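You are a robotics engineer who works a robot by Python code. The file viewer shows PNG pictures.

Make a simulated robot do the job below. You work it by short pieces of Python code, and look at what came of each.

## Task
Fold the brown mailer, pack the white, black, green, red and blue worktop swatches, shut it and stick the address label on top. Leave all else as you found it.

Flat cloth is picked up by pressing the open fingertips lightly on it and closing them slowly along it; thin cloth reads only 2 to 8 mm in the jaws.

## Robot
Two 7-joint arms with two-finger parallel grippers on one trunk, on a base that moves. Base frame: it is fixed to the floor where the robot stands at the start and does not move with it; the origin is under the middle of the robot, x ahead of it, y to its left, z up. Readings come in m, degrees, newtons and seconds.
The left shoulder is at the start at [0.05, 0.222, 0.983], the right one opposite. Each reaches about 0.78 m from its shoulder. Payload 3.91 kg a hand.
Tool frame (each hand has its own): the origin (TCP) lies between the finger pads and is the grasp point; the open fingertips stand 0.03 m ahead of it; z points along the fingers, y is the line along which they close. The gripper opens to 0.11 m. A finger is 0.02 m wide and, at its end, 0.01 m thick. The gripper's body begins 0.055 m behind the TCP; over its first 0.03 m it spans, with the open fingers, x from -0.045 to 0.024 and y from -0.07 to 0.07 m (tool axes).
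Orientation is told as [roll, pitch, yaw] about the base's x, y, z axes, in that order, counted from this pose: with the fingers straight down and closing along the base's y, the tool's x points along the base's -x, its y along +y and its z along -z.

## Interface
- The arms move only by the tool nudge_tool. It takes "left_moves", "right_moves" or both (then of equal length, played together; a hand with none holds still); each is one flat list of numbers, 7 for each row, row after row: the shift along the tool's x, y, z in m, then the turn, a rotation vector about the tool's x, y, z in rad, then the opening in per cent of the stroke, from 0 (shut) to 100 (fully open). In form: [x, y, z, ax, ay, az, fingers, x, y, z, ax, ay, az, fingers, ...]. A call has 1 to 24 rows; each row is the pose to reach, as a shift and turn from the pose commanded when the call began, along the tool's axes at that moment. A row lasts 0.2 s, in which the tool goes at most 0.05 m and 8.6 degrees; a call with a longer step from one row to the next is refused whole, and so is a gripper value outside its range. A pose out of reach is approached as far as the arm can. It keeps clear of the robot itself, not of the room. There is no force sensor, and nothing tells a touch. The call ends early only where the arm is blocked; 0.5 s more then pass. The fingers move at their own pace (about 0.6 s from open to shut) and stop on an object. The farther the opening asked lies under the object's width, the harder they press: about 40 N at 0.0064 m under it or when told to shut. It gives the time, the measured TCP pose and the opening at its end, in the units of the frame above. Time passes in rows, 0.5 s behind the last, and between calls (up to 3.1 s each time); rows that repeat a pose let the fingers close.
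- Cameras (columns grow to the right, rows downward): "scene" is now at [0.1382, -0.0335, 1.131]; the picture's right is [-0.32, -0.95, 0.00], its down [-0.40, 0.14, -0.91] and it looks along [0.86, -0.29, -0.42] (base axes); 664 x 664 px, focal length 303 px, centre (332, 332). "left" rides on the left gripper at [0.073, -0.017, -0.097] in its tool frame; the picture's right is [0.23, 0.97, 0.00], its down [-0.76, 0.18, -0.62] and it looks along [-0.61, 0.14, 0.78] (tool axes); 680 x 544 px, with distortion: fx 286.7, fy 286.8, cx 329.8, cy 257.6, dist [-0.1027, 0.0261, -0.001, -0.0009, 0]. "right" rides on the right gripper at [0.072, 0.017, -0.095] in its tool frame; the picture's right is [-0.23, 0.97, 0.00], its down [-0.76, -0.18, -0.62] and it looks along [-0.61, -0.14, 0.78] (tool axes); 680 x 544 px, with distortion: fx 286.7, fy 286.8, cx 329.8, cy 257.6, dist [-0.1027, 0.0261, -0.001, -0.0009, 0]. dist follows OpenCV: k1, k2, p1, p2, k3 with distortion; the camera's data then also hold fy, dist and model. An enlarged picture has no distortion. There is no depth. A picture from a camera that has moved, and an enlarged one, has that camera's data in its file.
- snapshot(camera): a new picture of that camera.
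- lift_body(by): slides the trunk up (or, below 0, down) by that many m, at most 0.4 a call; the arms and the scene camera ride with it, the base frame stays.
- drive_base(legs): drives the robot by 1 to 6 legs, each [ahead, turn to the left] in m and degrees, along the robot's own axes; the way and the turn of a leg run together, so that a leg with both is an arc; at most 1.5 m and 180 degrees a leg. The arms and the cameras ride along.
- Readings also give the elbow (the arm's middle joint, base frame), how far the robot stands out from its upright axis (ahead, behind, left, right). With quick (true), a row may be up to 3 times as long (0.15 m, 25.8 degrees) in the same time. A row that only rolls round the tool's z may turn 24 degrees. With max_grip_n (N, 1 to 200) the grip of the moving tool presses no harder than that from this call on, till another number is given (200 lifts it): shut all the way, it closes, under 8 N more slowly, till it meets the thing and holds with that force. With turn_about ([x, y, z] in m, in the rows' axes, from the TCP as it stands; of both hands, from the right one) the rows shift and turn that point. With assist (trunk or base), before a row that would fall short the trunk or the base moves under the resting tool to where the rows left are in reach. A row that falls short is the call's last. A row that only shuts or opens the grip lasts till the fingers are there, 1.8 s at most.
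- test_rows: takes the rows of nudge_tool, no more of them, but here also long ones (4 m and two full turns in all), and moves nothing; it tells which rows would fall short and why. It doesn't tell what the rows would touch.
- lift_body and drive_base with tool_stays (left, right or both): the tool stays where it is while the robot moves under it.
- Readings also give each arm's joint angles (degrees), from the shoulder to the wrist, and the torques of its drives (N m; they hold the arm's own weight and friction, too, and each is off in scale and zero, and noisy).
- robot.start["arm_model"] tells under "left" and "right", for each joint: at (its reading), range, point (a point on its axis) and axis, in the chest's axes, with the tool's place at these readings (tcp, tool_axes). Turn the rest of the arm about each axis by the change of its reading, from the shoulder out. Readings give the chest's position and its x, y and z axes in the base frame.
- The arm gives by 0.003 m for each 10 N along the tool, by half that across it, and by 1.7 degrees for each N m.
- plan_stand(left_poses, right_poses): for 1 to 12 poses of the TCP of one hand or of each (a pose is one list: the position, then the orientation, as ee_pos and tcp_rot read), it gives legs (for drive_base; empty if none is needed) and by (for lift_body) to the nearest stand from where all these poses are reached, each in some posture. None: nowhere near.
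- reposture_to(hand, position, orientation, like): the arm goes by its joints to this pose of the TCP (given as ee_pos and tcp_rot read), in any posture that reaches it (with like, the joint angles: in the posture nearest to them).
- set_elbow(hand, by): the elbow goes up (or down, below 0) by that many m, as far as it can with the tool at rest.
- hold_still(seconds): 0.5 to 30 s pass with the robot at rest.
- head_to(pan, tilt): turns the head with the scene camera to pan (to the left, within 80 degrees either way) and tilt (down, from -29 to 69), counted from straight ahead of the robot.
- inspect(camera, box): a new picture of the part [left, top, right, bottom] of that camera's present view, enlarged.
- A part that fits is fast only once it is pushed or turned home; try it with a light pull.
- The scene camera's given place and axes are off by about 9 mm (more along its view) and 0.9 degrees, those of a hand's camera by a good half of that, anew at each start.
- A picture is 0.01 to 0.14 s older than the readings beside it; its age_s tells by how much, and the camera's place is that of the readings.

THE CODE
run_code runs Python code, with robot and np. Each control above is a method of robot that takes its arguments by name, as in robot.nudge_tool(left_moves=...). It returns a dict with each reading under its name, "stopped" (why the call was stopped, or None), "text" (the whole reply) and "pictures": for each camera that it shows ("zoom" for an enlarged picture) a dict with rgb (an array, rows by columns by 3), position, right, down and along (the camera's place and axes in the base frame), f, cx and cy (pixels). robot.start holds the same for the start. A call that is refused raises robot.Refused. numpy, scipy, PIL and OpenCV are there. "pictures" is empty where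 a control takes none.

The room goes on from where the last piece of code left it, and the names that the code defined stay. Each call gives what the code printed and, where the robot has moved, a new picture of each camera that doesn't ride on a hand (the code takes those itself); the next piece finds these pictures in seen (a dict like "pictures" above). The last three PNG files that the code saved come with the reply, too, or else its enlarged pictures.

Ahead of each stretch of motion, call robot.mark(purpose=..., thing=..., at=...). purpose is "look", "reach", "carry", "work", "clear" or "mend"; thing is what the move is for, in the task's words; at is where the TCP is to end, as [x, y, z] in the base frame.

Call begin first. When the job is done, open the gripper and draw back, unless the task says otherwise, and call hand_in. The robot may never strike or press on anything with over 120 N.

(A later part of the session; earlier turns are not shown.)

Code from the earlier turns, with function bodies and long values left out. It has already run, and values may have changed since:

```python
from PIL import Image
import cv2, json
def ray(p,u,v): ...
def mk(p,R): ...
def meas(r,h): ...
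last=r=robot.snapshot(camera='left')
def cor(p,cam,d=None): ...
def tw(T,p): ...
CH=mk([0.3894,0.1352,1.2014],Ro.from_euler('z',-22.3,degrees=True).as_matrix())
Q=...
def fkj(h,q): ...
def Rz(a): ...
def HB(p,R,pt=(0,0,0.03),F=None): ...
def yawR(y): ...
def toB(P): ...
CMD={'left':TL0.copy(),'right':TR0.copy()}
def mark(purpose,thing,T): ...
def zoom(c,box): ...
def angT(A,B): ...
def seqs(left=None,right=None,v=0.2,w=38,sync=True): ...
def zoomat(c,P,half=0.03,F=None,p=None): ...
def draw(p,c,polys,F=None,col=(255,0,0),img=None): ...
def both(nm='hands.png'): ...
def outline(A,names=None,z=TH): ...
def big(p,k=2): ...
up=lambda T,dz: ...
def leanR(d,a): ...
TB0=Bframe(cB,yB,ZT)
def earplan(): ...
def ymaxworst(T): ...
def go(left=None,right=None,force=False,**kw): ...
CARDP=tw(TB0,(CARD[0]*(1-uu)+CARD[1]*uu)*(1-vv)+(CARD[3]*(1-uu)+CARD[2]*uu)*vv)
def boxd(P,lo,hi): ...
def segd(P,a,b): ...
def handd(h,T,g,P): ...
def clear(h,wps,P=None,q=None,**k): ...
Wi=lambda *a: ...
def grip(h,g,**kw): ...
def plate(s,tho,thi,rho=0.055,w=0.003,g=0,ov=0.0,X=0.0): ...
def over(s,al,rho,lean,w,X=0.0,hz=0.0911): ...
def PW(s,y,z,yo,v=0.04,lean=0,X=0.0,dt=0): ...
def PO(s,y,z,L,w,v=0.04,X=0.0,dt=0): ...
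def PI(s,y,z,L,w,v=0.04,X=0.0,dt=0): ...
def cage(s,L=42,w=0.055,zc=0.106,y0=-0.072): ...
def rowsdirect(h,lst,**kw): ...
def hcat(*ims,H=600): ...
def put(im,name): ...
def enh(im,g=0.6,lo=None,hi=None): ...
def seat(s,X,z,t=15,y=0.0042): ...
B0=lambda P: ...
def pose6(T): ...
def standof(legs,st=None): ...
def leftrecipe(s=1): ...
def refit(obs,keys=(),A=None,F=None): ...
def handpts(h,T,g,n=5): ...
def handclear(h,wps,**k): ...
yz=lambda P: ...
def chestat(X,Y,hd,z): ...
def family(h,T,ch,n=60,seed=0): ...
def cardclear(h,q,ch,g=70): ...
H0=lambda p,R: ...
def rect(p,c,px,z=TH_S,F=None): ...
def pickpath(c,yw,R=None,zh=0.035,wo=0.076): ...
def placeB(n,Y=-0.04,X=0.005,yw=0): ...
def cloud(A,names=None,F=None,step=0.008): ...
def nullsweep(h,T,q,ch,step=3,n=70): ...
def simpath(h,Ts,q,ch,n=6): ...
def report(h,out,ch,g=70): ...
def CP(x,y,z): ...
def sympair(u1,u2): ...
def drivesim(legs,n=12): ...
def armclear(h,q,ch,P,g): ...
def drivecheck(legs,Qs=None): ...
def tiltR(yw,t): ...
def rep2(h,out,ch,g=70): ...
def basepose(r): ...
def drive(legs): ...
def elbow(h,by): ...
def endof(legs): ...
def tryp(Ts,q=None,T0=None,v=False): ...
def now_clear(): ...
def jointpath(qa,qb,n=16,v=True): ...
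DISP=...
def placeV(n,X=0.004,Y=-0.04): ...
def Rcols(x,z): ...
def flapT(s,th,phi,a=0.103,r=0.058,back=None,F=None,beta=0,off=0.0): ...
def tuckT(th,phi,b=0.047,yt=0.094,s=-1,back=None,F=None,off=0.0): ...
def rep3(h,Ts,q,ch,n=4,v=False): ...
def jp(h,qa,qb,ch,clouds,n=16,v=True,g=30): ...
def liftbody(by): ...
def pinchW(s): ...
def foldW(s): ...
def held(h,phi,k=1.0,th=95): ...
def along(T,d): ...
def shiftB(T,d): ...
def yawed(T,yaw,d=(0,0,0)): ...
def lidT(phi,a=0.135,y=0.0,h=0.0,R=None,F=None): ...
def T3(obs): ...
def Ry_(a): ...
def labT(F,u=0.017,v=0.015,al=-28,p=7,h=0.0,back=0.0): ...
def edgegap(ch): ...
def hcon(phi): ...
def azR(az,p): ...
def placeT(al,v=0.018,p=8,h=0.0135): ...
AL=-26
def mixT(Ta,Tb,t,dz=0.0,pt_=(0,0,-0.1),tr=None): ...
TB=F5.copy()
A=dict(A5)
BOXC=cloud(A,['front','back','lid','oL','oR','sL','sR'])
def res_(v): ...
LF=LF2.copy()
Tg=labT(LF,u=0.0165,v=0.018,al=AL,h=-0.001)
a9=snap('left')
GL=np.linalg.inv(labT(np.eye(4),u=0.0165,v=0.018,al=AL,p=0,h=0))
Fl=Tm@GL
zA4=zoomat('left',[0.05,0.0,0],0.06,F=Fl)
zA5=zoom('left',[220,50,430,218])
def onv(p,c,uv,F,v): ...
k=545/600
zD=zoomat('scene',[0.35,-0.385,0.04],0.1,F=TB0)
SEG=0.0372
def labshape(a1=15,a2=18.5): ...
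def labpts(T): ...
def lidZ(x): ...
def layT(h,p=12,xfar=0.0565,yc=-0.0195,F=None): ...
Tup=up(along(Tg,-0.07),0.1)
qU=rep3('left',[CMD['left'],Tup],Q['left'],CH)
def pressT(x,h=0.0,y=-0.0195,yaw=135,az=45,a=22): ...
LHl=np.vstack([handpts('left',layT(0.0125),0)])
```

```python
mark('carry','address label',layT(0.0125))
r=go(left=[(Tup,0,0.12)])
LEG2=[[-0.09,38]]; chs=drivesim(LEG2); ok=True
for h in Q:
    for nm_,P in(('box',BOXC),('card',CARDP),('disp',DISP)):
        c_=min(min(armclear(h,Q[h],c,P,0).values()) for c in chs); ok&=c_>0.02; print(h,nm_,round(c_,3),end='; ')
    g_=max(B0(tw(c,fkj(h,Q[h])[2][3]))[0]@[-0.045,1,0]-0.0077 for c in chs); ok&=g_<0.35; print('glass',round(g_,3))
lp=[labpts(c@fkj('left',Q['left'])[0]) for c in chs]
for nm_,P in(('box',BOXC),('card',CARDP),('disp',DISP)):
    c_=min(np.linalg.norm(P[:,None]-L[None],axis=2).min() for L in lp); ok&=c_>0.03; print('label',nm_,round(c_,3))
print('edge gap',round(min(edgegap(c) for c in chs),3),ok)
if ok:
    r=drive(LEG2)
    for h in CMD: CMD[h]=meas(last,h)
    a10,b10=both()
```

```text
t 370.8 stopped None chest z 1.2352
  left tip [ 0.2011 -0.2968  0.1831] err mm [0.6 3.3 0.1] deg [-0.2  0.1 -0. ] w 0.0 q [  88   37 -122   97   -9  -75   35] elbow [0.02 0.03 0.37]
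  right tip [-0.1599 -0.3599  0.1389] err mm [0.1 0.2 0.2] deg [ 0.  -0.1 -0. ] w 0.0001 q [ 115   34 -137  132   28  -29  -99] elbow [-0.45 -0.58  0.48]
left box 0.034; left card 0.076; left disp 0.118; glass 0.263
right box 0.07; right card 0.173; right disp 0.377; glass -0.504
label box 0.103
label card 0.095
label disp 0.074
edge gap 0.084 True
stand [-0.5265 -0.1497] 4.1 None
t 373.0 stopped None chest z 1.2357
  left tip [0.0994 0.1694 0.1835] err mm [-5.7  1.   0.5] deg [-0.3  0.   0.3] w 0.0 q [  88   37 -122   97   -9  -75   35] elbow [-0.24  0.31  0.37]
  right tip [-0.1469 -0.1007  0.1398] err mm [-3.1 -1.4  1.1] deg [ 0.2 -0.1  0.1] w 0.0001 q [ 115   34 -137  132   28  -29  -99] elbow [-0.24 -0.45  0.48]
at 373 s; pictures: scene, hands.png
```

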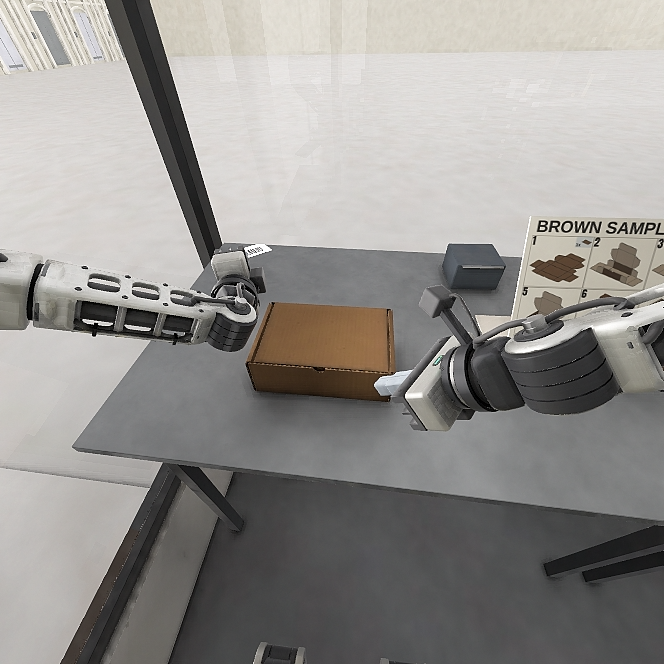

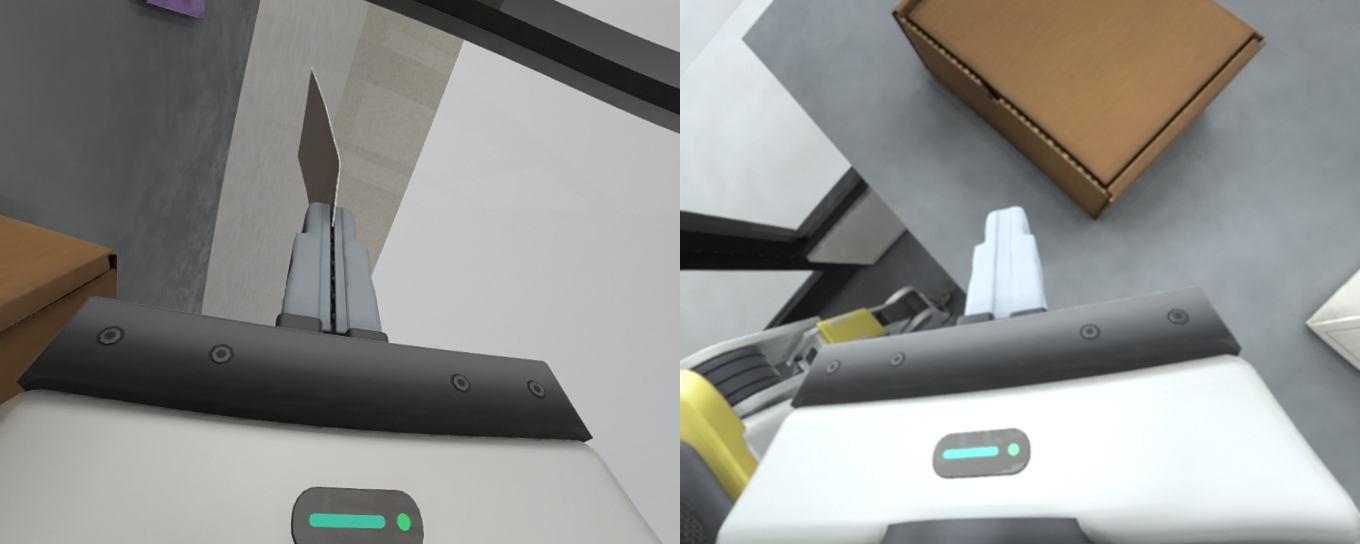

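```python
z1=zoomat('scene',[0,0,0.06],0.16); Image.fromarray(cv2.resize(enh(draw(z1,'scene',outline(A,['front','lid','sL','sR'],0)),0.7),None,fx=1.5,fy=1.5,interpolation=cv2.INTER_CUBIC)).save('b.png')
Tm=meas(last,'left'); Fl=Tm@GL
fl=onv(a10,'left',(312,68),Fl,0.038); fr=onv(a10,'left',(298,157),Fl,-0.038); print('far corners in the hand',fl.round(4),fr.round(4))
FAR=np.array([0.1085,0,-0.024])
def far(T): return toB(tw(T@GL,FAR))[0]
def touchT(p,gap,xfar=0.0565):
    T=layT(0.04,p=p); f=far(T); return shiftB(T,[xfar-f[0],0,lidZ(xfar)+gap-f[2]])
Th=touchT(9,0.016); Tt=touchT(9,0.0); Te=layT(0.0125)
for nm_,T in(('hover',Th),('touch',Tt),('end',Te)): print(nm_,toB(tw(T,[0,0,.03]))[0].round(4),{k:round(float(v),3) for k,v in handd('left',T,0,BOXC).items()})
T0_=CMD['left']; Tw1=shiftB(touchT(8,0.055),[-0.002,0.022,0])
WL=[(mixT(T0_,Tw1,0.5,dz=0.008,pt_=(0,0,0.03)),0,0.17),(Tw1,0,0.14),(shiftB(Th,[-0.002,0.004,0.014]),0,0.08),(Th,0,0.05)]
Rh=pressT(0.036,0.05,y=-0.055)
WR=[(mixT(CMD['right'],Rh,0.5,dz=0.015,pt_=(0,0,0.03)),0,0.15),(Rh,0,0.12)]
rep3('left',[T0_]+[w[0] for w in WL],Q['left'],CH); rep3('right',[CMD['right']]+[w[0] for w in WR],Q['right'],CH)
clear('left',WL,P=BOXC); clear('right',WR,P=BOXC); clear('right',WR,P=CARDP)
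S,n=seqs(WL,WR,0.2,40,True)
print(n,'hand-hand',[round(float(min(handd('right',S['right'][i][0],0,np.vstack([handpts('left',S['left'][i][0],0),labpts(S['left'][i][0])])).values())),3) for i in range(n)])
print('label over lid',[round(float(toB(labpts(S['left'][i][0]))[:,2].min()-0.087),3) for i in range(n)],[round(ymaxworst(w[0]),3) for w in WL])
```

```text
far corners in the hand [ 0.1053  0.038  -0.0225] [ 0.1071 -0.038  -0.0226]
hover [-0.0306 -0.0015  0.1397] {'fing': 0.042, 'body': 0.025, 'cam': 0.041, 'wrist': 0.071}
touch [-0.0306 -0.0015  0.1237] {'fing': 0.026, 'body': 0.023, 'cam': 0.029, 'wrist': 0.061}
end [-0.0372 -0.0015  0.0958] {'fing': 0.0, 'body': 0.026, 'cam': 0.022, 'wrist': 0.056}
  left err 0.0001 margin 16 [  90   45 -131  122  -38  -60   39] end [  84   39 -130  116  -39  -63   40] glass 0.292 elbow z 0.35 card 0.343
  right err 0.0001 margin 13 [ 115   31 -134  127   38  -30  -92] end [ 103    7 -122   69  110  -46  -78] glass -0.373 elbow z 0.44 card 0.182
left {'fing': 0.042, 'body': 0.025, 'cam': 0.041, 'wrist': 0.069, 'fore': 0.088, 'upper': 0.309}
right {'fing': 0.049, 'body': 0.102, 'cam': 0.152, 'wrist': 0.153, 'fore': 0.206, 'upper': 0.303}
right {'fing': 0.265, 'body': 0.215, 'cam': 0.182, 'wrist': 0.235, 'fore': 0.225, 'upper': 0.269}
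13 hand-hand [0.151, 0.135, 0.13, 0.119, 0.103, 0.087, 0.054, 0.035, 0.017, 0.002, 0.0, 0.005, 0.011]
label over lid [0.065, 0.066, 0.067, 0.068, 0.065, 0.063, 0.06, 0.058, 0.052, 0.042, 0.032, 0.024, 0.017] [np.float64(0.308), np.float64(0.319), np.float64(0.303), np.float64(0.297)]
at 373 s; pictures: b.png
```

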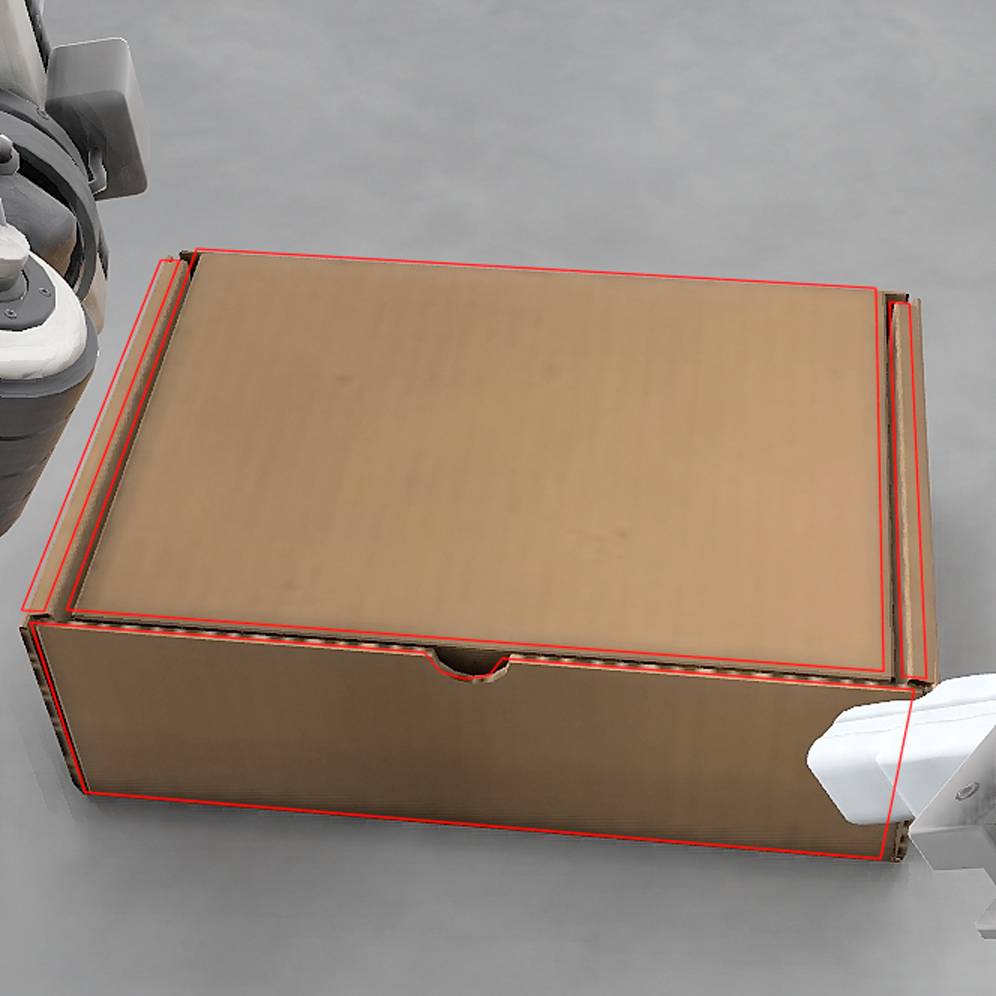

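```python
TB=TB@mk([-0.0015,-0.002,0],np.eye(3)); BOXC=cloud(A,['front','back','lid','oL','oR','sL','sR'])
FAR=np.array([0.1065,0,-0.023])
Th=touchT(9,0.016); Tw1=shiftB(touchT(8,0.055),[-0.002,0.022,0])
WL=[(mixT(T0_,Tw1,0.5,dz=0.008,pt_=(0,0,0.03)),0,0.17),(Tw1,0,0.14),(shiftB(Th,[-0.002,0.004,0.014]),0,0.08),(Th,0,0.05)]
Rh=pressT(0.034,0.045,y=-0.095)
WR=[(mixT(CMD['right'],Rh,0.5,dz=0.015,pt_=(0,0,0.03)),0,0.15),(Rh,0,0.12)]
S,n=seqs(WL,WR,0.2,40,True)
hh=[round(float(min(handd('right',S['right'][i][0],0,np.vstack([handpts('left',S['left'][i][0],0),labpts(S['left'][i][0])])).values())),3) for i in range(n)]; print(hh)
clear('left',WL,P=BOXC); clear('right',WR,P=BOXC); clear('right',WR,P=CARDP)
assert min(hh)>0.02
mark('carry','address label',layT(0.0125))
r=go(left=WL,right=WR,v=0.2,w=40)
a11,b11=both()
TGT=[[(x,y,lidZ(x)) for x,y in((-0.0552,0.0185),(0.0565,0.0185),(0.0565,-0.0575),(-0.0552,-0.0575),(-0.0552,0.0185))]]
z1=zoomat('scene',[0,-0.02,0.09],0.11)
Image.fromarray(hcat(draw(z1,'scene',TGT),draw(big(a11),'left',TGT+outline(A,['lid','front'],0)),H=700)).save('b.png')
```

```text
[0.154, 0.141, 0.138, 0.13, 0.118, 0.102, 0.075, 0.058, 0.043, 0.031, 0.02, 0.022, 0.027]
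left {'fing': 0.04, 'body': 0.023, 'cam': 0.039, 'wrist': 0.068, 'fore': 0.087, 'upper': 0.307}
right {'fing': 0.044, 'body': 0.101, 'cam': 0.158, 'wrist': 0.147, 'fore': 0.203, 'upper': 0.328}
right {'fing': 0.227, 'body': 0.188, 'cam': 0.144, 'wrist': 0.198, 'fore': 0.204, 'upper': 0.276}
Traceback (most recent call last):
  File "code218", line 11, in <module>
    assert min(hh)>0.02
           ^^^^^^^^^^^^
AssertionError
at 373 s; pictures: none, as the robot has not moved
```

```python
Rh=pressT(0.034,0.045,y=-0.104)
WR=[(mixT(CMD['right'],Rh,0.5,dz=0.015,pt_=(0,0,0.03)),0,0.15),(Rh,0,0.12)]
S,n=seqs(WL,WR,0.2,40,True)
hh=[round(float(min(handd('right',S['right'][i][0],0,np.vstack([handpts('left',S['left'][i][0],0),labpts(S['left'][i][0])])).values())),3) for i in range(n)]; print(min(hh))
assert min(hh)>0.02
mark('carry','address label',layT(0.0125))
r=go(left=WL,right=WR,v=0.2,w=40)
a11,b11=both()
TGT=[[(x,y,lidZ(x)) for x,y in((-0.0552,0.0185),(0.0565,0.0185),(0.0565,-0.0575),(-0.0552,-0.0575),(-0.0552,0.0185))]]
z1=zoomat('scene',[0,-0.02,0.09],0.11)
Image.fromarray(hcat(draw(z1,'scene',TGT),draw(big(a11),'left',TGT+outline(A,['lid','front'],0)),H=700)).save('b.png')
```

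```text
0.028
t 376.0 stopped None chest z 1.2359
  left tip [-0.0296 -0.0013  0.1393] err mm [-0.8  0.2  0.9] deg [-0.1 -0.1 -0.2] w 0.0 q [  77   42 -122  116  -40  -59   35] elbow [-0.26  0.34  0.33]
  right tip [ 0.0385 -0.0985  0.1323] err mm [-0.8  0.2 -0.7] deg [-0.   0.1  0.1] w 0.0001 q [ 100   19 -116   77  100  -49  -78] elbow [-0.2  -0.37  0.43]
at 376 s; pictures: scene, hands.png, b.png
```

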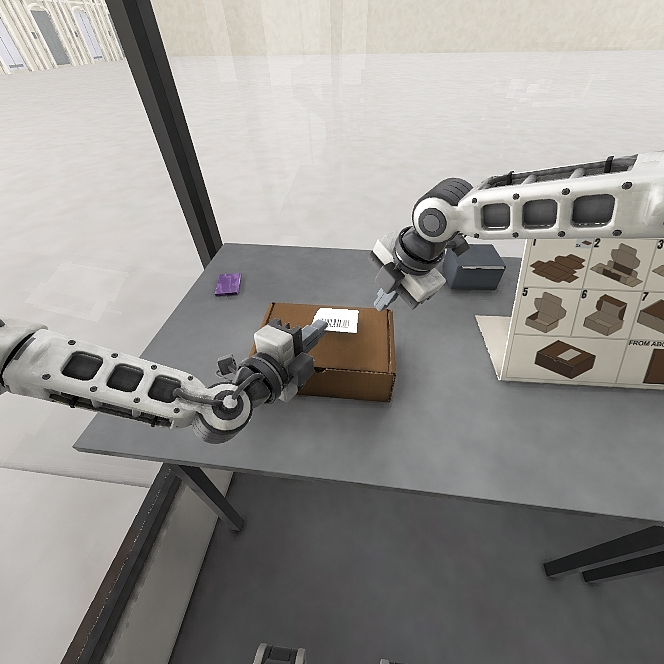

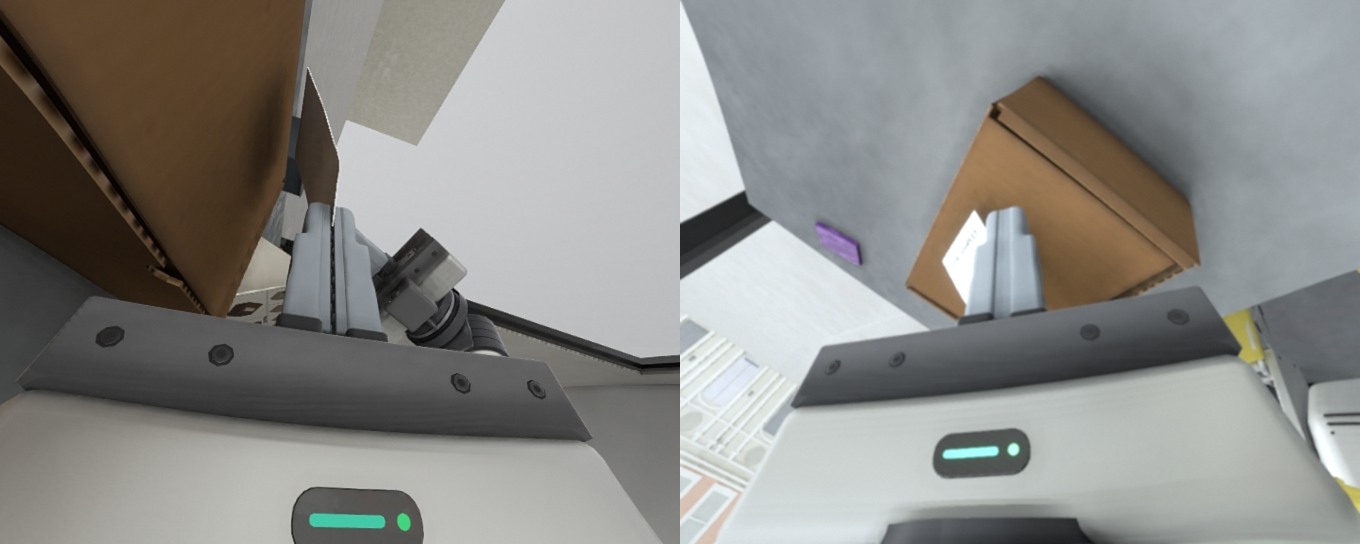

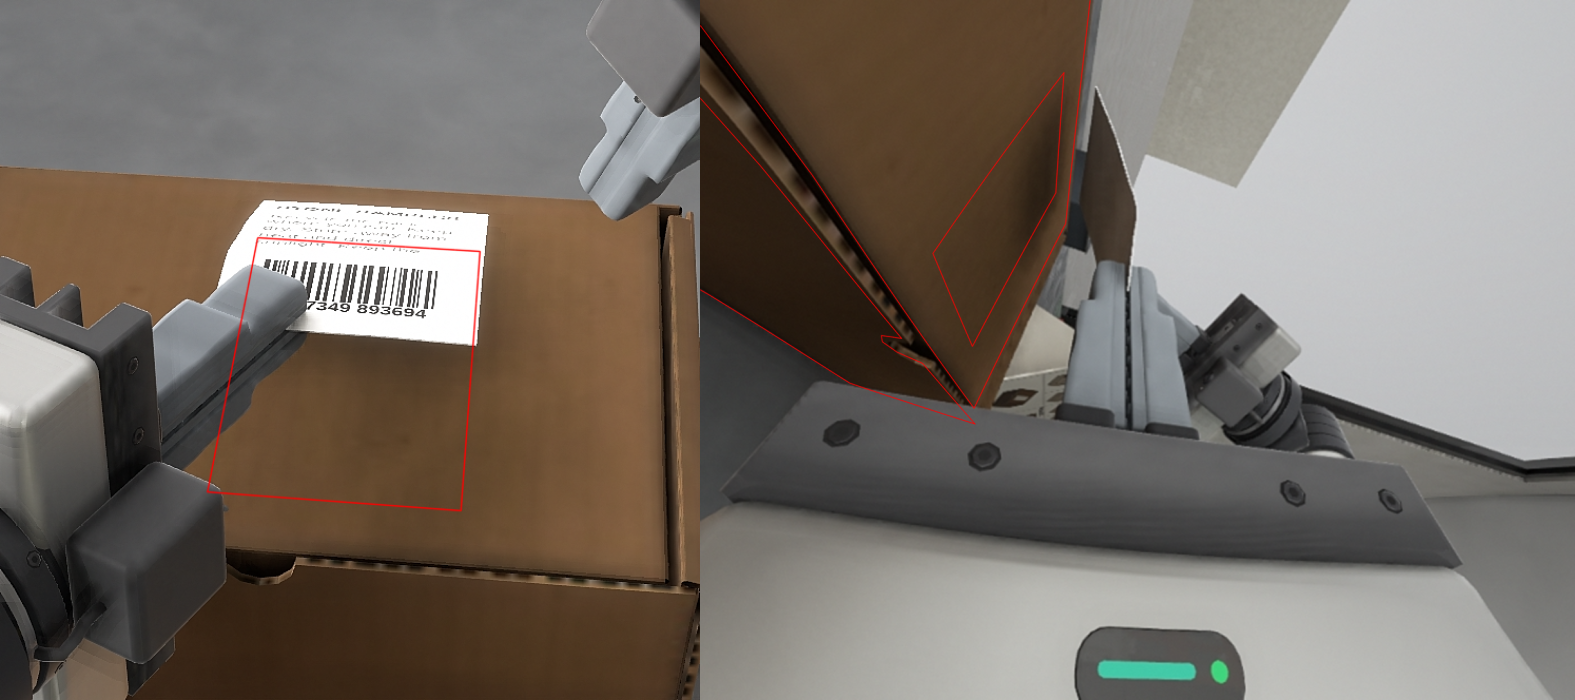

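```python
k=664/700
for nm_,o in(('FL',[(z1,'scene',(263*k,200*k)),(a11,'left',(308,68))]),('FR',[(z1,'scene',(489*k,214*k)),(a11,'left',(300,157)),(b11,'right',(975-680,209))])):
    X,res=T3(o); print(nm_,toB(X)[0].round(4),res)
Fl=meas(last,'left')@GL
print('model far',toB(tw(Fl,[[FAR[0],0.038,FAR[2]],[FAR[0],-0.038,FAR[2]]])).round(4))
print('near right seen',toB(tw(Fl,onv(z1,'scene',(477*k,345*k),Fl@mk([0,0,0],Rcols([1,0,0],[0,-1,0])),0)@Rcols([1,0,0],[0,-1,0]).T)).round(4),'model',toB(tw(Fl,[0,-0.038,0])).round(4))
```

```text
FL [0.0576 0.016  0.1016] [0.0, 0.0]
FR [ 0.0607 -0.0614  0.1021] [2.9, 3.1, 2.1]
model far [[ 0.0558  0.0183  0.1026]
 [ 0.0556 -0.0577  0.1027]]
near right seen [[-0.0445 -0.0593  0.1417]] model [[-0.046  -0.0573  0.142 ]]
at 376 s; pictures: none, as the robot has not moved
```

```python
D_=[-0.001,0.002,0]
Tt=shiftB(touchT(9,0.0),D_); Tm_=shiftB(layT(0.026,p=10.5),np.add(D_,[0.0027,0,0])); Te=shiftB(layT(0.0128),D_)
WL=[(Tt,0,0.035),(Tm_,0,0.03),(Te,0,0.025)]
WR=[(pressT(0.037,0.042,y=-0.075),0,0.05,0.7),(pressT(0.038,0.03,y=-0.035),0,0.07),(pressT(0.038,0.018),0,0.05)]
S,n=seqs(WL,WR,0.2,40,False)
print([round(float(min(handd('right',S['right'][i][0],0,handpts('left',S['left'][i][0],0)).values())),3) for i in range(n)])
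mark('carry','address label',Te)
r=go(left=WL,right=WR,v=0.2,w=40,sync=False)
a12,b12=both()
z1=zoomat('scene',[0,-0.02,0.09],0.09); zl_=zoomat('left',[0.0,0,0.09],0.05)
Image.fromarray(hcat(draw(z1,'scene',TGT),zl_['rgb'],H=664)).save('b.png')
```

```text
[0.096, 0.092, 0.089, 0.084, 0.077, 0.071, 0.066, 0.063, 0.059]
t 378.3 stopped None chest z 1.2352
  left tip [-0.0386  0.0005  0.095 ] err mm [-0.4  0.  -1.1] deg [-0.  -0.1 -0.2] w 0.0 q [  73   40 -124  112  -42  -59   38] elbow [-0.26  0.33  0.31]
  right tip [ 0.0433 -0.014   0.1044] err mm [ 0.1  0.3 -1.8] deg [ 0.1 -0.1  0.2] w 0.0001 q [  95    3 -116   63  101  -48  -75] elbow [-0.18 -0.29  0.4 ]
at 378 s; pictures: scene, hands.png, b.png
```

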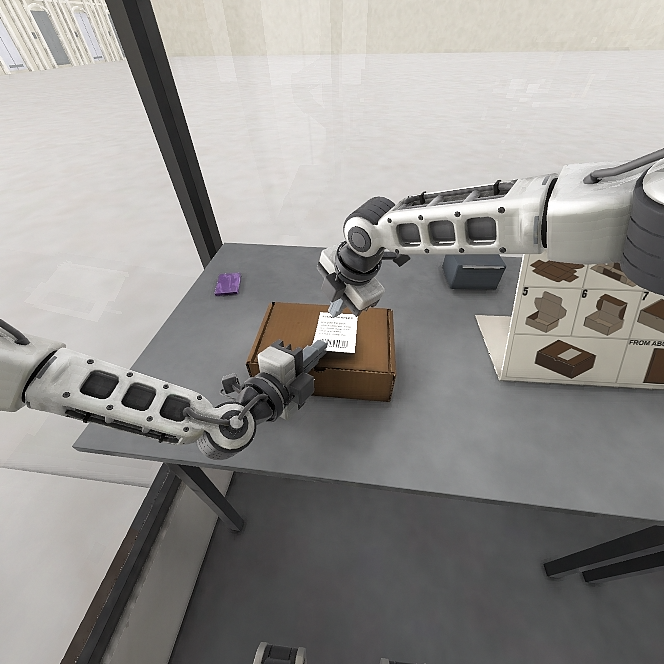

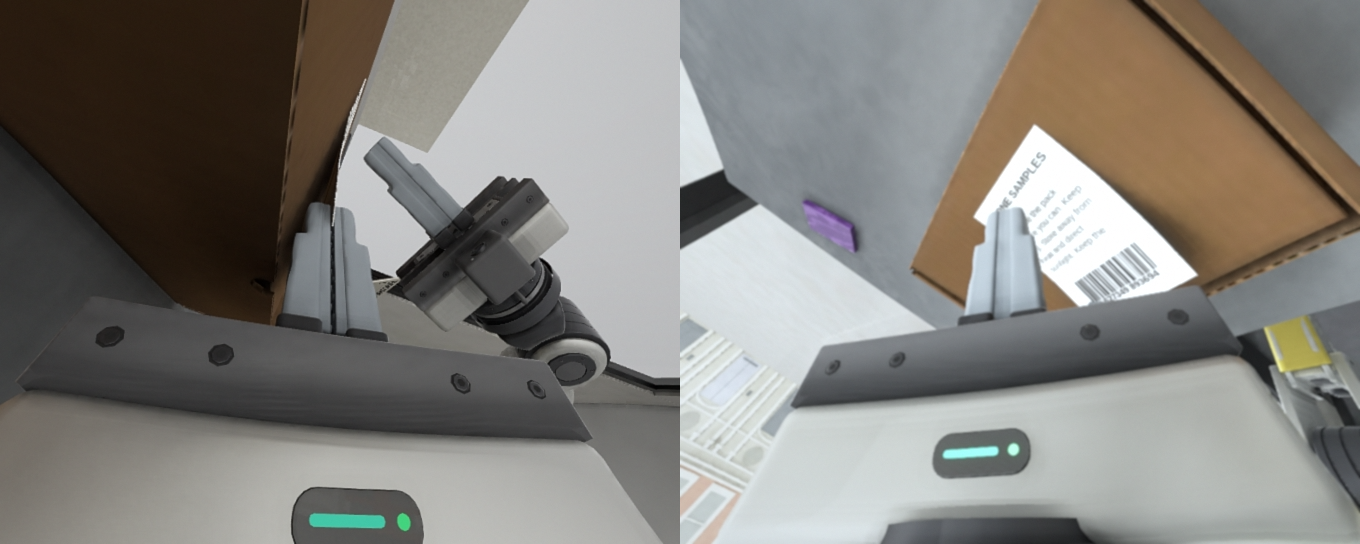

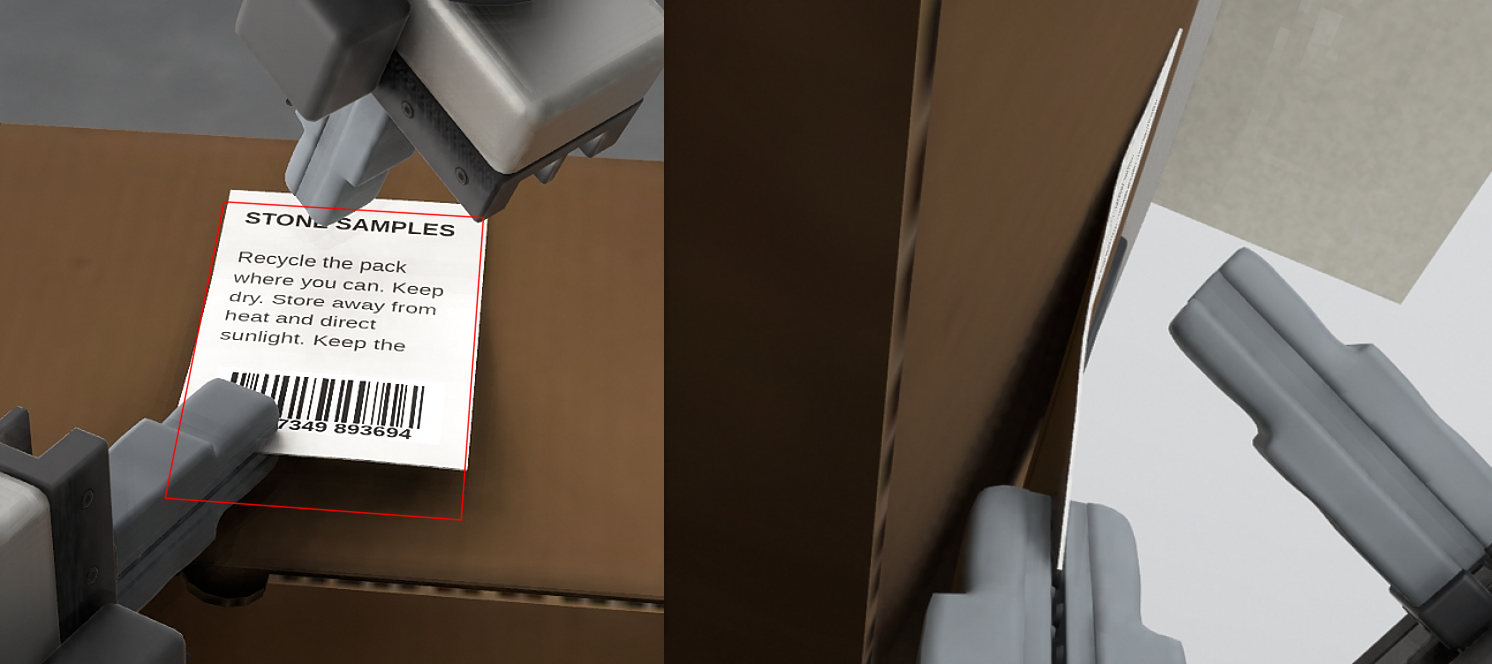

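```python
k=545/664
for nm_,o in(('FL',[(z1,'scene',(230,190)),(zl_,'left',((1181-664)*k,29*k)),(b12,'right',(294,217))]),('FR',[(b12,'right',(354,125)),(zl_,'left',((1112-664)*k,262*k))]),('NR',[(z1,'scene',(467,470)),(b12,'right',(517,276))])):
    X,res=T3(o); print(nm_,toB(X)[0].round(4),res)
im=draw(zl_,'left',outline(A,['lid'],0)+TGT); im2=draw(big(b12),'right',outline(A,['lid'],0)+TGT)
Image.fromarray(hcat(im,im2,H=700)).save('b.png')
```

```text
FL [0.0622 0.0172 0.0864] [0.9, 0.8, 1.4]
FR [ 0.0686 -0.0495  0.0843] [7.6, 7.6]
NR [-0.0506 -0.0573  0.0974] [1.1, 1.1]
at 378 s; pictures: b.png
```

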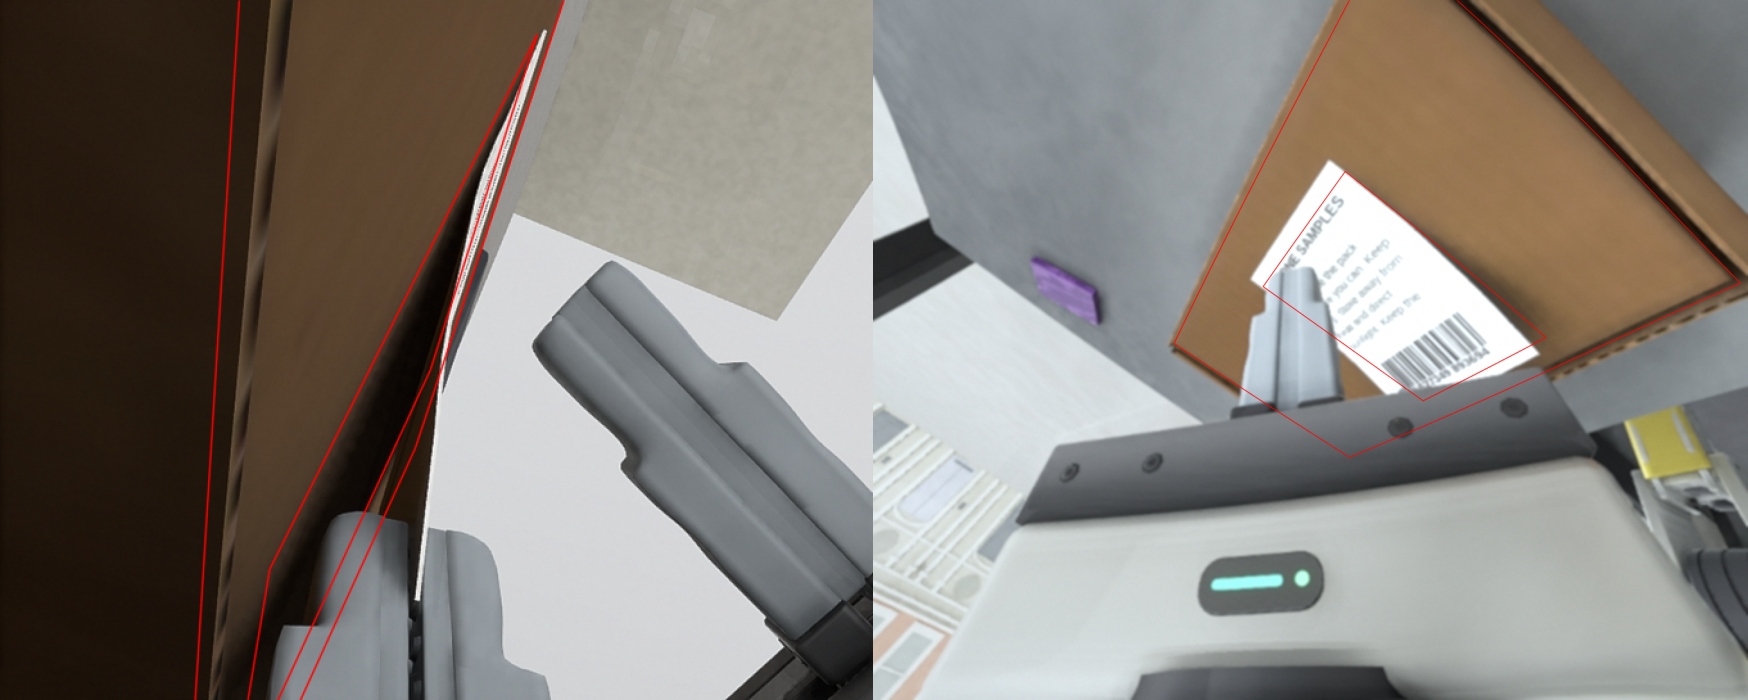

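```python
Rp=pressT(0.042,-0.0065)
mark('work','address label',Rp)
r=go(right=[(pressT(0.042,0.002),0,0.04),(Rp,0,0.02)])
zl_=zoomat('left',[0.0,0,0.09],0.05); z1=zoomat('scene',[0,-0.02,0.09],0.09)
Image.fromarray(hcat(z1['rgb'],zl_['rgb'],H=664)).save('b.png')
Lo=CMD['left']@mk([0,0.0062,0],np.eye(3)); print('tool y',(TB[:3,:3].T@Lo[:3,1]).round(2))
Lw=along(Lo,-0.04); Lw2=shiftB(along(Lo,-0.075),[0,0.02,0.02])
rep3('left',[CMD['left'],Lo,Lw,Lw2],Q['left'],CH); print(round(ymaxworst(Lw2),3))
```

```text
t 379.5 stopped None chest z 1.2354
  left tip [-0.0365 -0.0003  0.0974] err mm [ 1.7 -0.8  1.3] deg [ 0.1 -0.3 -0.3] w 0.0 q [  73   40 -124  112  -42  -59   38] elbow [-0.26  0.33  0.31]
  right tip [ 0.0463 -0.0141  0.0877] err mm [-0.9  0.1  6. ] deg [ 0.1 -0.3  0.2] w 0.0001 q [  92    2 -116   60  100  -47  -77] elbow [-0.18 -0.28  0.39]
tool y [ 0.21 -0.    0.98]
  left err 0.0002 margin 14 [  77   57 -130  130  -48  -60   34] end [  77   57 -130  130  -48  -60   34] glass 0.331 elbow z 0.31 card 0.340
0.345
at 380 s; pictures: scene, b.png
```

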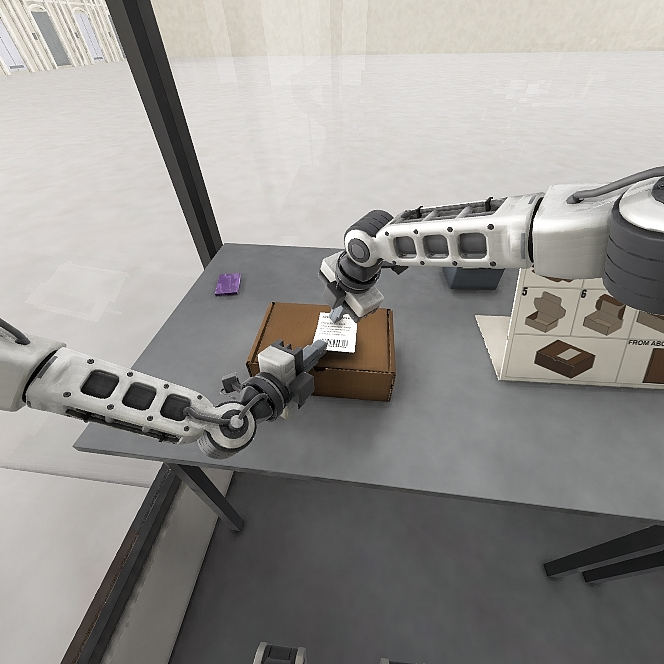

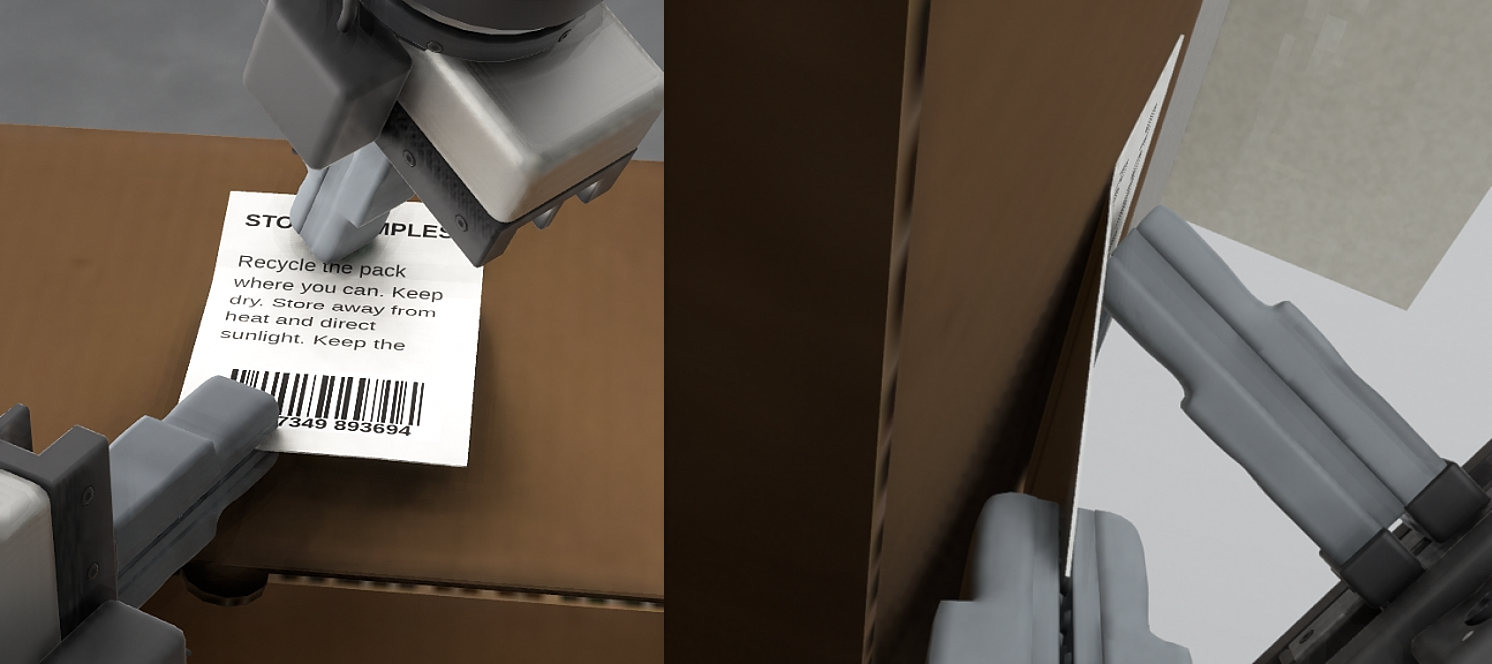

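```python
mark('clear','address label',Lw2)
r=go(left=[(Lo,12,0.05,0.4),(Lw,13,0.05),(Lw2,40,0.1)])
zl_=zoomat('left',[0.0,0,0.09],0.06); z1=zoomat('scene',[0,-0.02,0.09],0.09)
Image.fromarray(hcat(draw(z1,'scene',TGT),zl_['rgb'],H=664)).save('b.png')
```

```text
t 382.5 stopped None chest z 1.2349
  left tip [-0.1036  0.0531  0.1361] err mm [-0.7 -0.3 -0.1] deg [ 0.1 -0.2 -0. ] w 0.044 q [  71   59 -122  130  -48  -57   31] elbow [-0.33  0.4   0.32]
  right tip [ 0.0474 -0.0139  0.0876] err mm [0.2 0.4 5.9] deg [ 0.2 -0.5  0.1] w 0.0001 q [  92    2 -116   60  100  -47  -77] elbow [-0.18 -0.28  0.39]
at 383 s; pictures: scene, b.png
```

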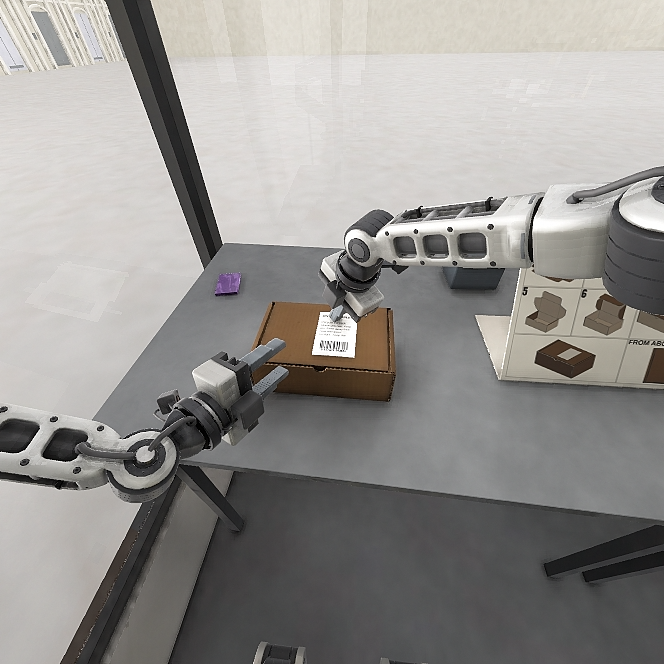

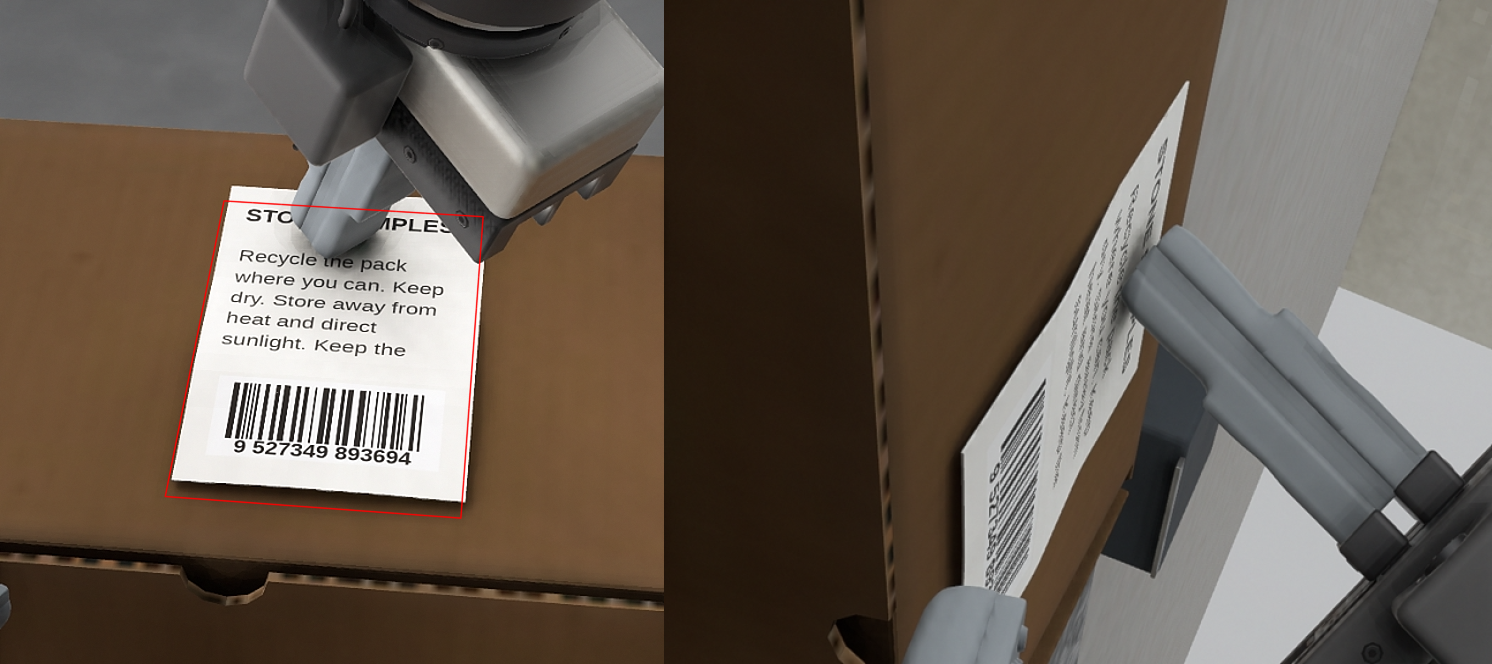

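```python
P2=pressT(0.005,-0.007); P3=pressT(-0.034,-0.008)
WR=[(pressT(0.042,0.005),0,0.05),(pressT(0.024,0.012),0,0.09),(pressT(0.006,0.005),0,0.08),(P2,0,0.03),(P2,0,0.03,0.4),
    (pressT(0.005,0.005),0,0.05),(pressT(-0.014,0.014),0,0.09),(pressT(-0.033,0.007),0,0.08),(P3,0,0.03)]
print(round(min(handd('right',P3,0,handpts('left',meas(last,'left'),40)).values()),3))
mark('work','address label',P3)
r=go(right=WR)
zl_=zoomat('left',[0.0,0,0.09],0.06); z1=zoomat('scene',[0,-0.02,0.09],0.09)
Image.fromarray(hcat(z1['rgb'],zl_['rgb'],H=664)).save('b.png')
```

```text
0.044
t 385.6 stopped None chest z 1.2359
  left tip [-0.1037  0.0531  0.1375] err mm [-0.8 -0.3  1.3] deg [ 0.1 -0.2 -0. ] w 0.044 q [  71   59 -122  130  -48  -57   31] elbow [-0.33  0.4   0.32]
  right tip [-0.0276 -0.0131  0.0855] err mm [1.1 1.1 7.1] deg [ 0.4 -0.5  0.1] w 0.0001 q [ 100    6 -123   84   90  -41  -53] elbow [-0.19 -0.31  0.42]
at 386 s; pictures: scene, b.png
```

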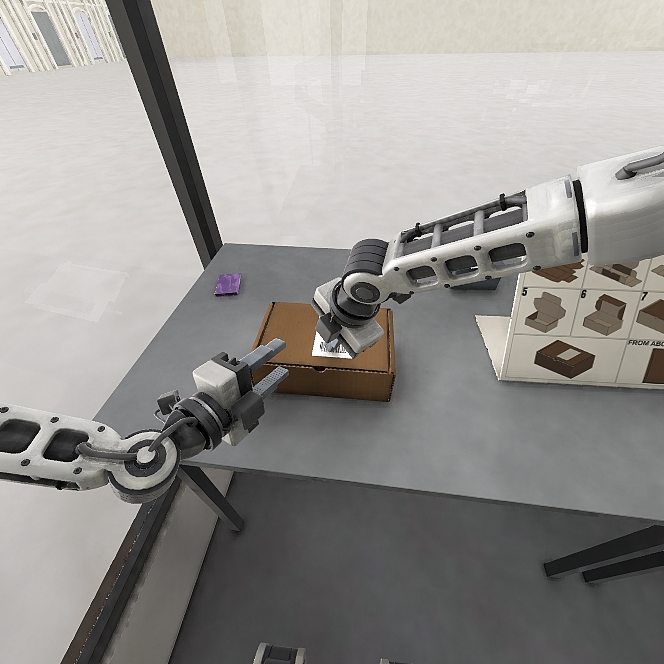

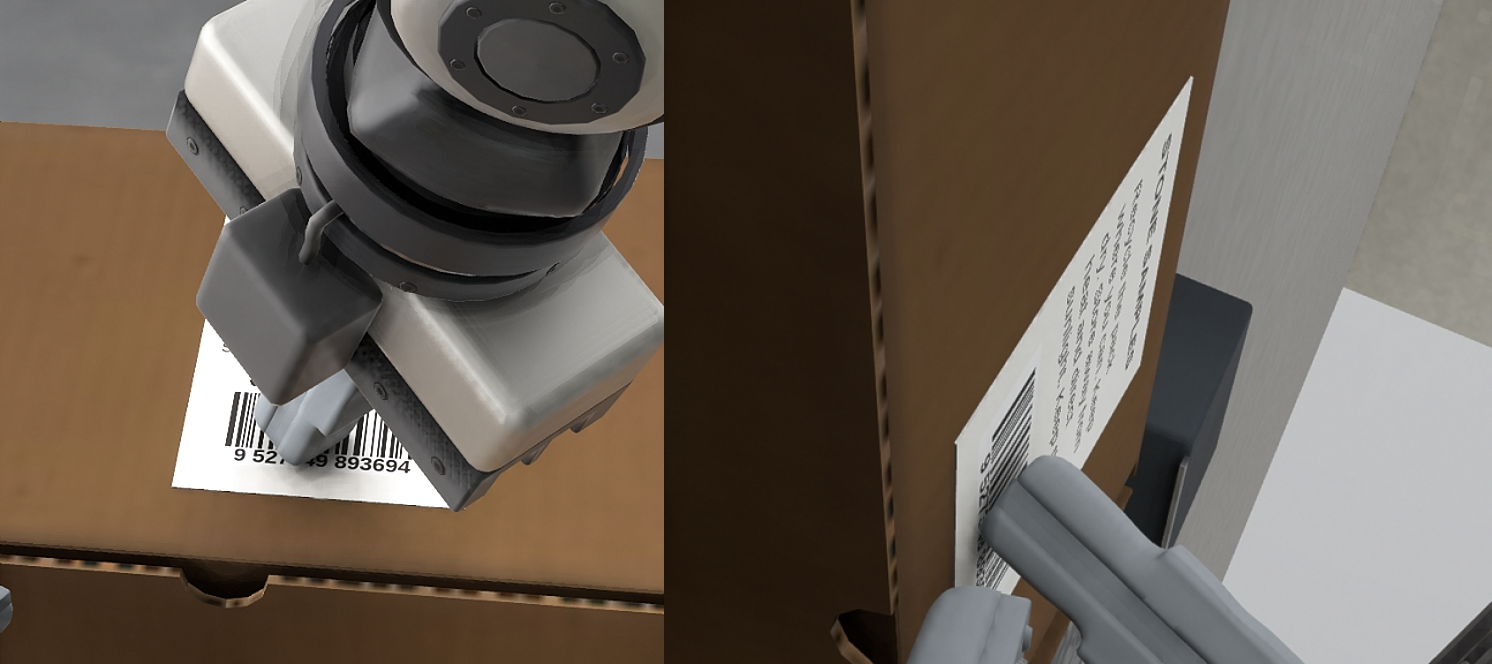

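```python
Tl=CMD['left']; Rl=TB[:3,:3].T@Tl[:3,:3]
for tip,dp,dyaw in(([-0.125,0.06,0.19],-8,0),([-0.125,0.08,0.195],-10,10),([-0.12,0.11,0.2],-10,22),([-0.115,0.13,0.2],-8,30)):
    T=HB(tip,Rz(dyaw)@Ry_(dp)@Rl); print(tip,round(ymaxworst(T),3),{k:round(float(v),3) for k,v in handd('left',T,90,BOXC).items()}); rep3('left',[Tl,T],Q['left'],CH)
R_a=pressT(-0.034,0.02); R_b=pressT(-0.06,0.075,y=-0.08); R_c=pressT(-0.1,0.11,y=-0.16)
rep3('right',[CMD['right'],R_a,R_b,R_c],Q['right'],CH); clear('right',[(R_a,0),(R_b,50),(R_c,90)],P=CARDP); clear('right',[(R_b,50),(R_c,90)],P=BOXC); print({k:round(float(v),3) for k,v in handd('right',R_c,90,BOXC).items()})
```

```text
[-0.125, 0.06, 0.19] 0.358 {'fing': 0.06, 'body': 0.119, 'cam': 0.15, 'wrist': 0.169}
  left err 0.0002 margin 6 [  72   65 -123  138  -55  -60   27] end [  72   65 -123  138  -55  -60   27] glass 0.352 elbow z 0.32 card 0.417
[-0.125, 0.08, 0.195] 0.351 {'fing': 0.063, 'body': 0.126, 'cam': 0.169, 'wrist': 0.177}
  left err 0.0000 margin 4 [  68   62 -122  140  -52  -74   22] end [  68   62 -122  140  -52  -74   22] glass 0.344 elbow z 0.32 card 0.421
[-0.12, 0.11, 0.2] 0.343 {'fing': 0.064, 'body': 0.131, 'cam': 0.186, 'wrist': 0.181}
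  left err 0.0000 margin 3 [  66   59 -119  141  -47  -88   19] end [  66   59 -119  141  -47  -88   19] glass 0.339 elbow z 0.31 card 0.428
[-0.115, 0.13, 0.2] 0.336 {'fing': 0.062, 'body': 0.131, 'cam': 0.193, 'wrist': 0.179}
  left err 0.0000 margin 3 [  66   57 -116  141  -40  -96   18] end [  66   57 -116  141  -40  -96   18] glass 0.338 elbow z 0.31 card 0.431
  right err 0.0001 margin 24 [ 120   37 -123  117   94  -48  -58] end [ 120   37 -123  117   94  -48  -58] glass -0.365 elbow z 0.43 card 0.207
right {'fing': 0.231, 'body': 0.255, 'cam': 0.208, 'wrist': 0.263, 'fore': 0.275, 'upper': 0.305}
right {'fing': 0.015, 'body': 0.072, 'cam': 0.117, 'wrist': 0.119, 'fore': 0.175, 'upper': 0.357}
{'fing': 0.117, 'body': 0.197, 'cam': 0.242, 'wrist': 0.223}
at 386 s; pictures: none, as the robot has not moved
```

```python
Lf=HB([-0.125,0.06,0.19],Ry_(-8)@Rl)
WL=[(Tl,40,0.1,0.3),(Lf,90,0.06)]
WR=[(R_a,0,0.07),(R_b,40,0.15),(R_c,90,0.15)]
S,n=seqs(WL,WR,0.2,40,True)
hh=min(float(min(handd('right',S['right'][i][0],S['right'][i][1],handpts('left',S['left'][i][0],S['left'][i][1])).values())) for i in range(n)); print(round(hh,3))
assert hh>0.025
mark('clear','address label',R_c)
r=go(left=WL,right=WR,v=0.2,w=40)
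a13,b13=both()
zl_=zoomat('left',[0.0,-0.02,0.085],0.07); z1=zoomat('scene',[0,0,0.06],0.16)
Image.fromarray(hcat(z1['rgb'],zl_['rgb'],H=664)).save('b.png')
```

```text
0.046
t 388.4 stopped None chest z 1.2337
  left tip [-0.1246  0.0604  0.19  ] err mm [ 0.4  0.4 -0. ] deg [ 0.  -0.  -0.1] w 0.0994 q [  71   65 -122  139  -55  -60   26] elbow [-0.36  0.41  0.33]
  right tip [-0.0961 -0.1542  0.1957] err mm [-1.4  0.6  1. ] deg [-0.1  0.1 -0.1] w 0.0992 q [ 122   37 -124  118   94  -48  -57] elbow [-0.26 -0.46  0.5 ]
at 388 s; pictures: scene, hands.png, b.png
```

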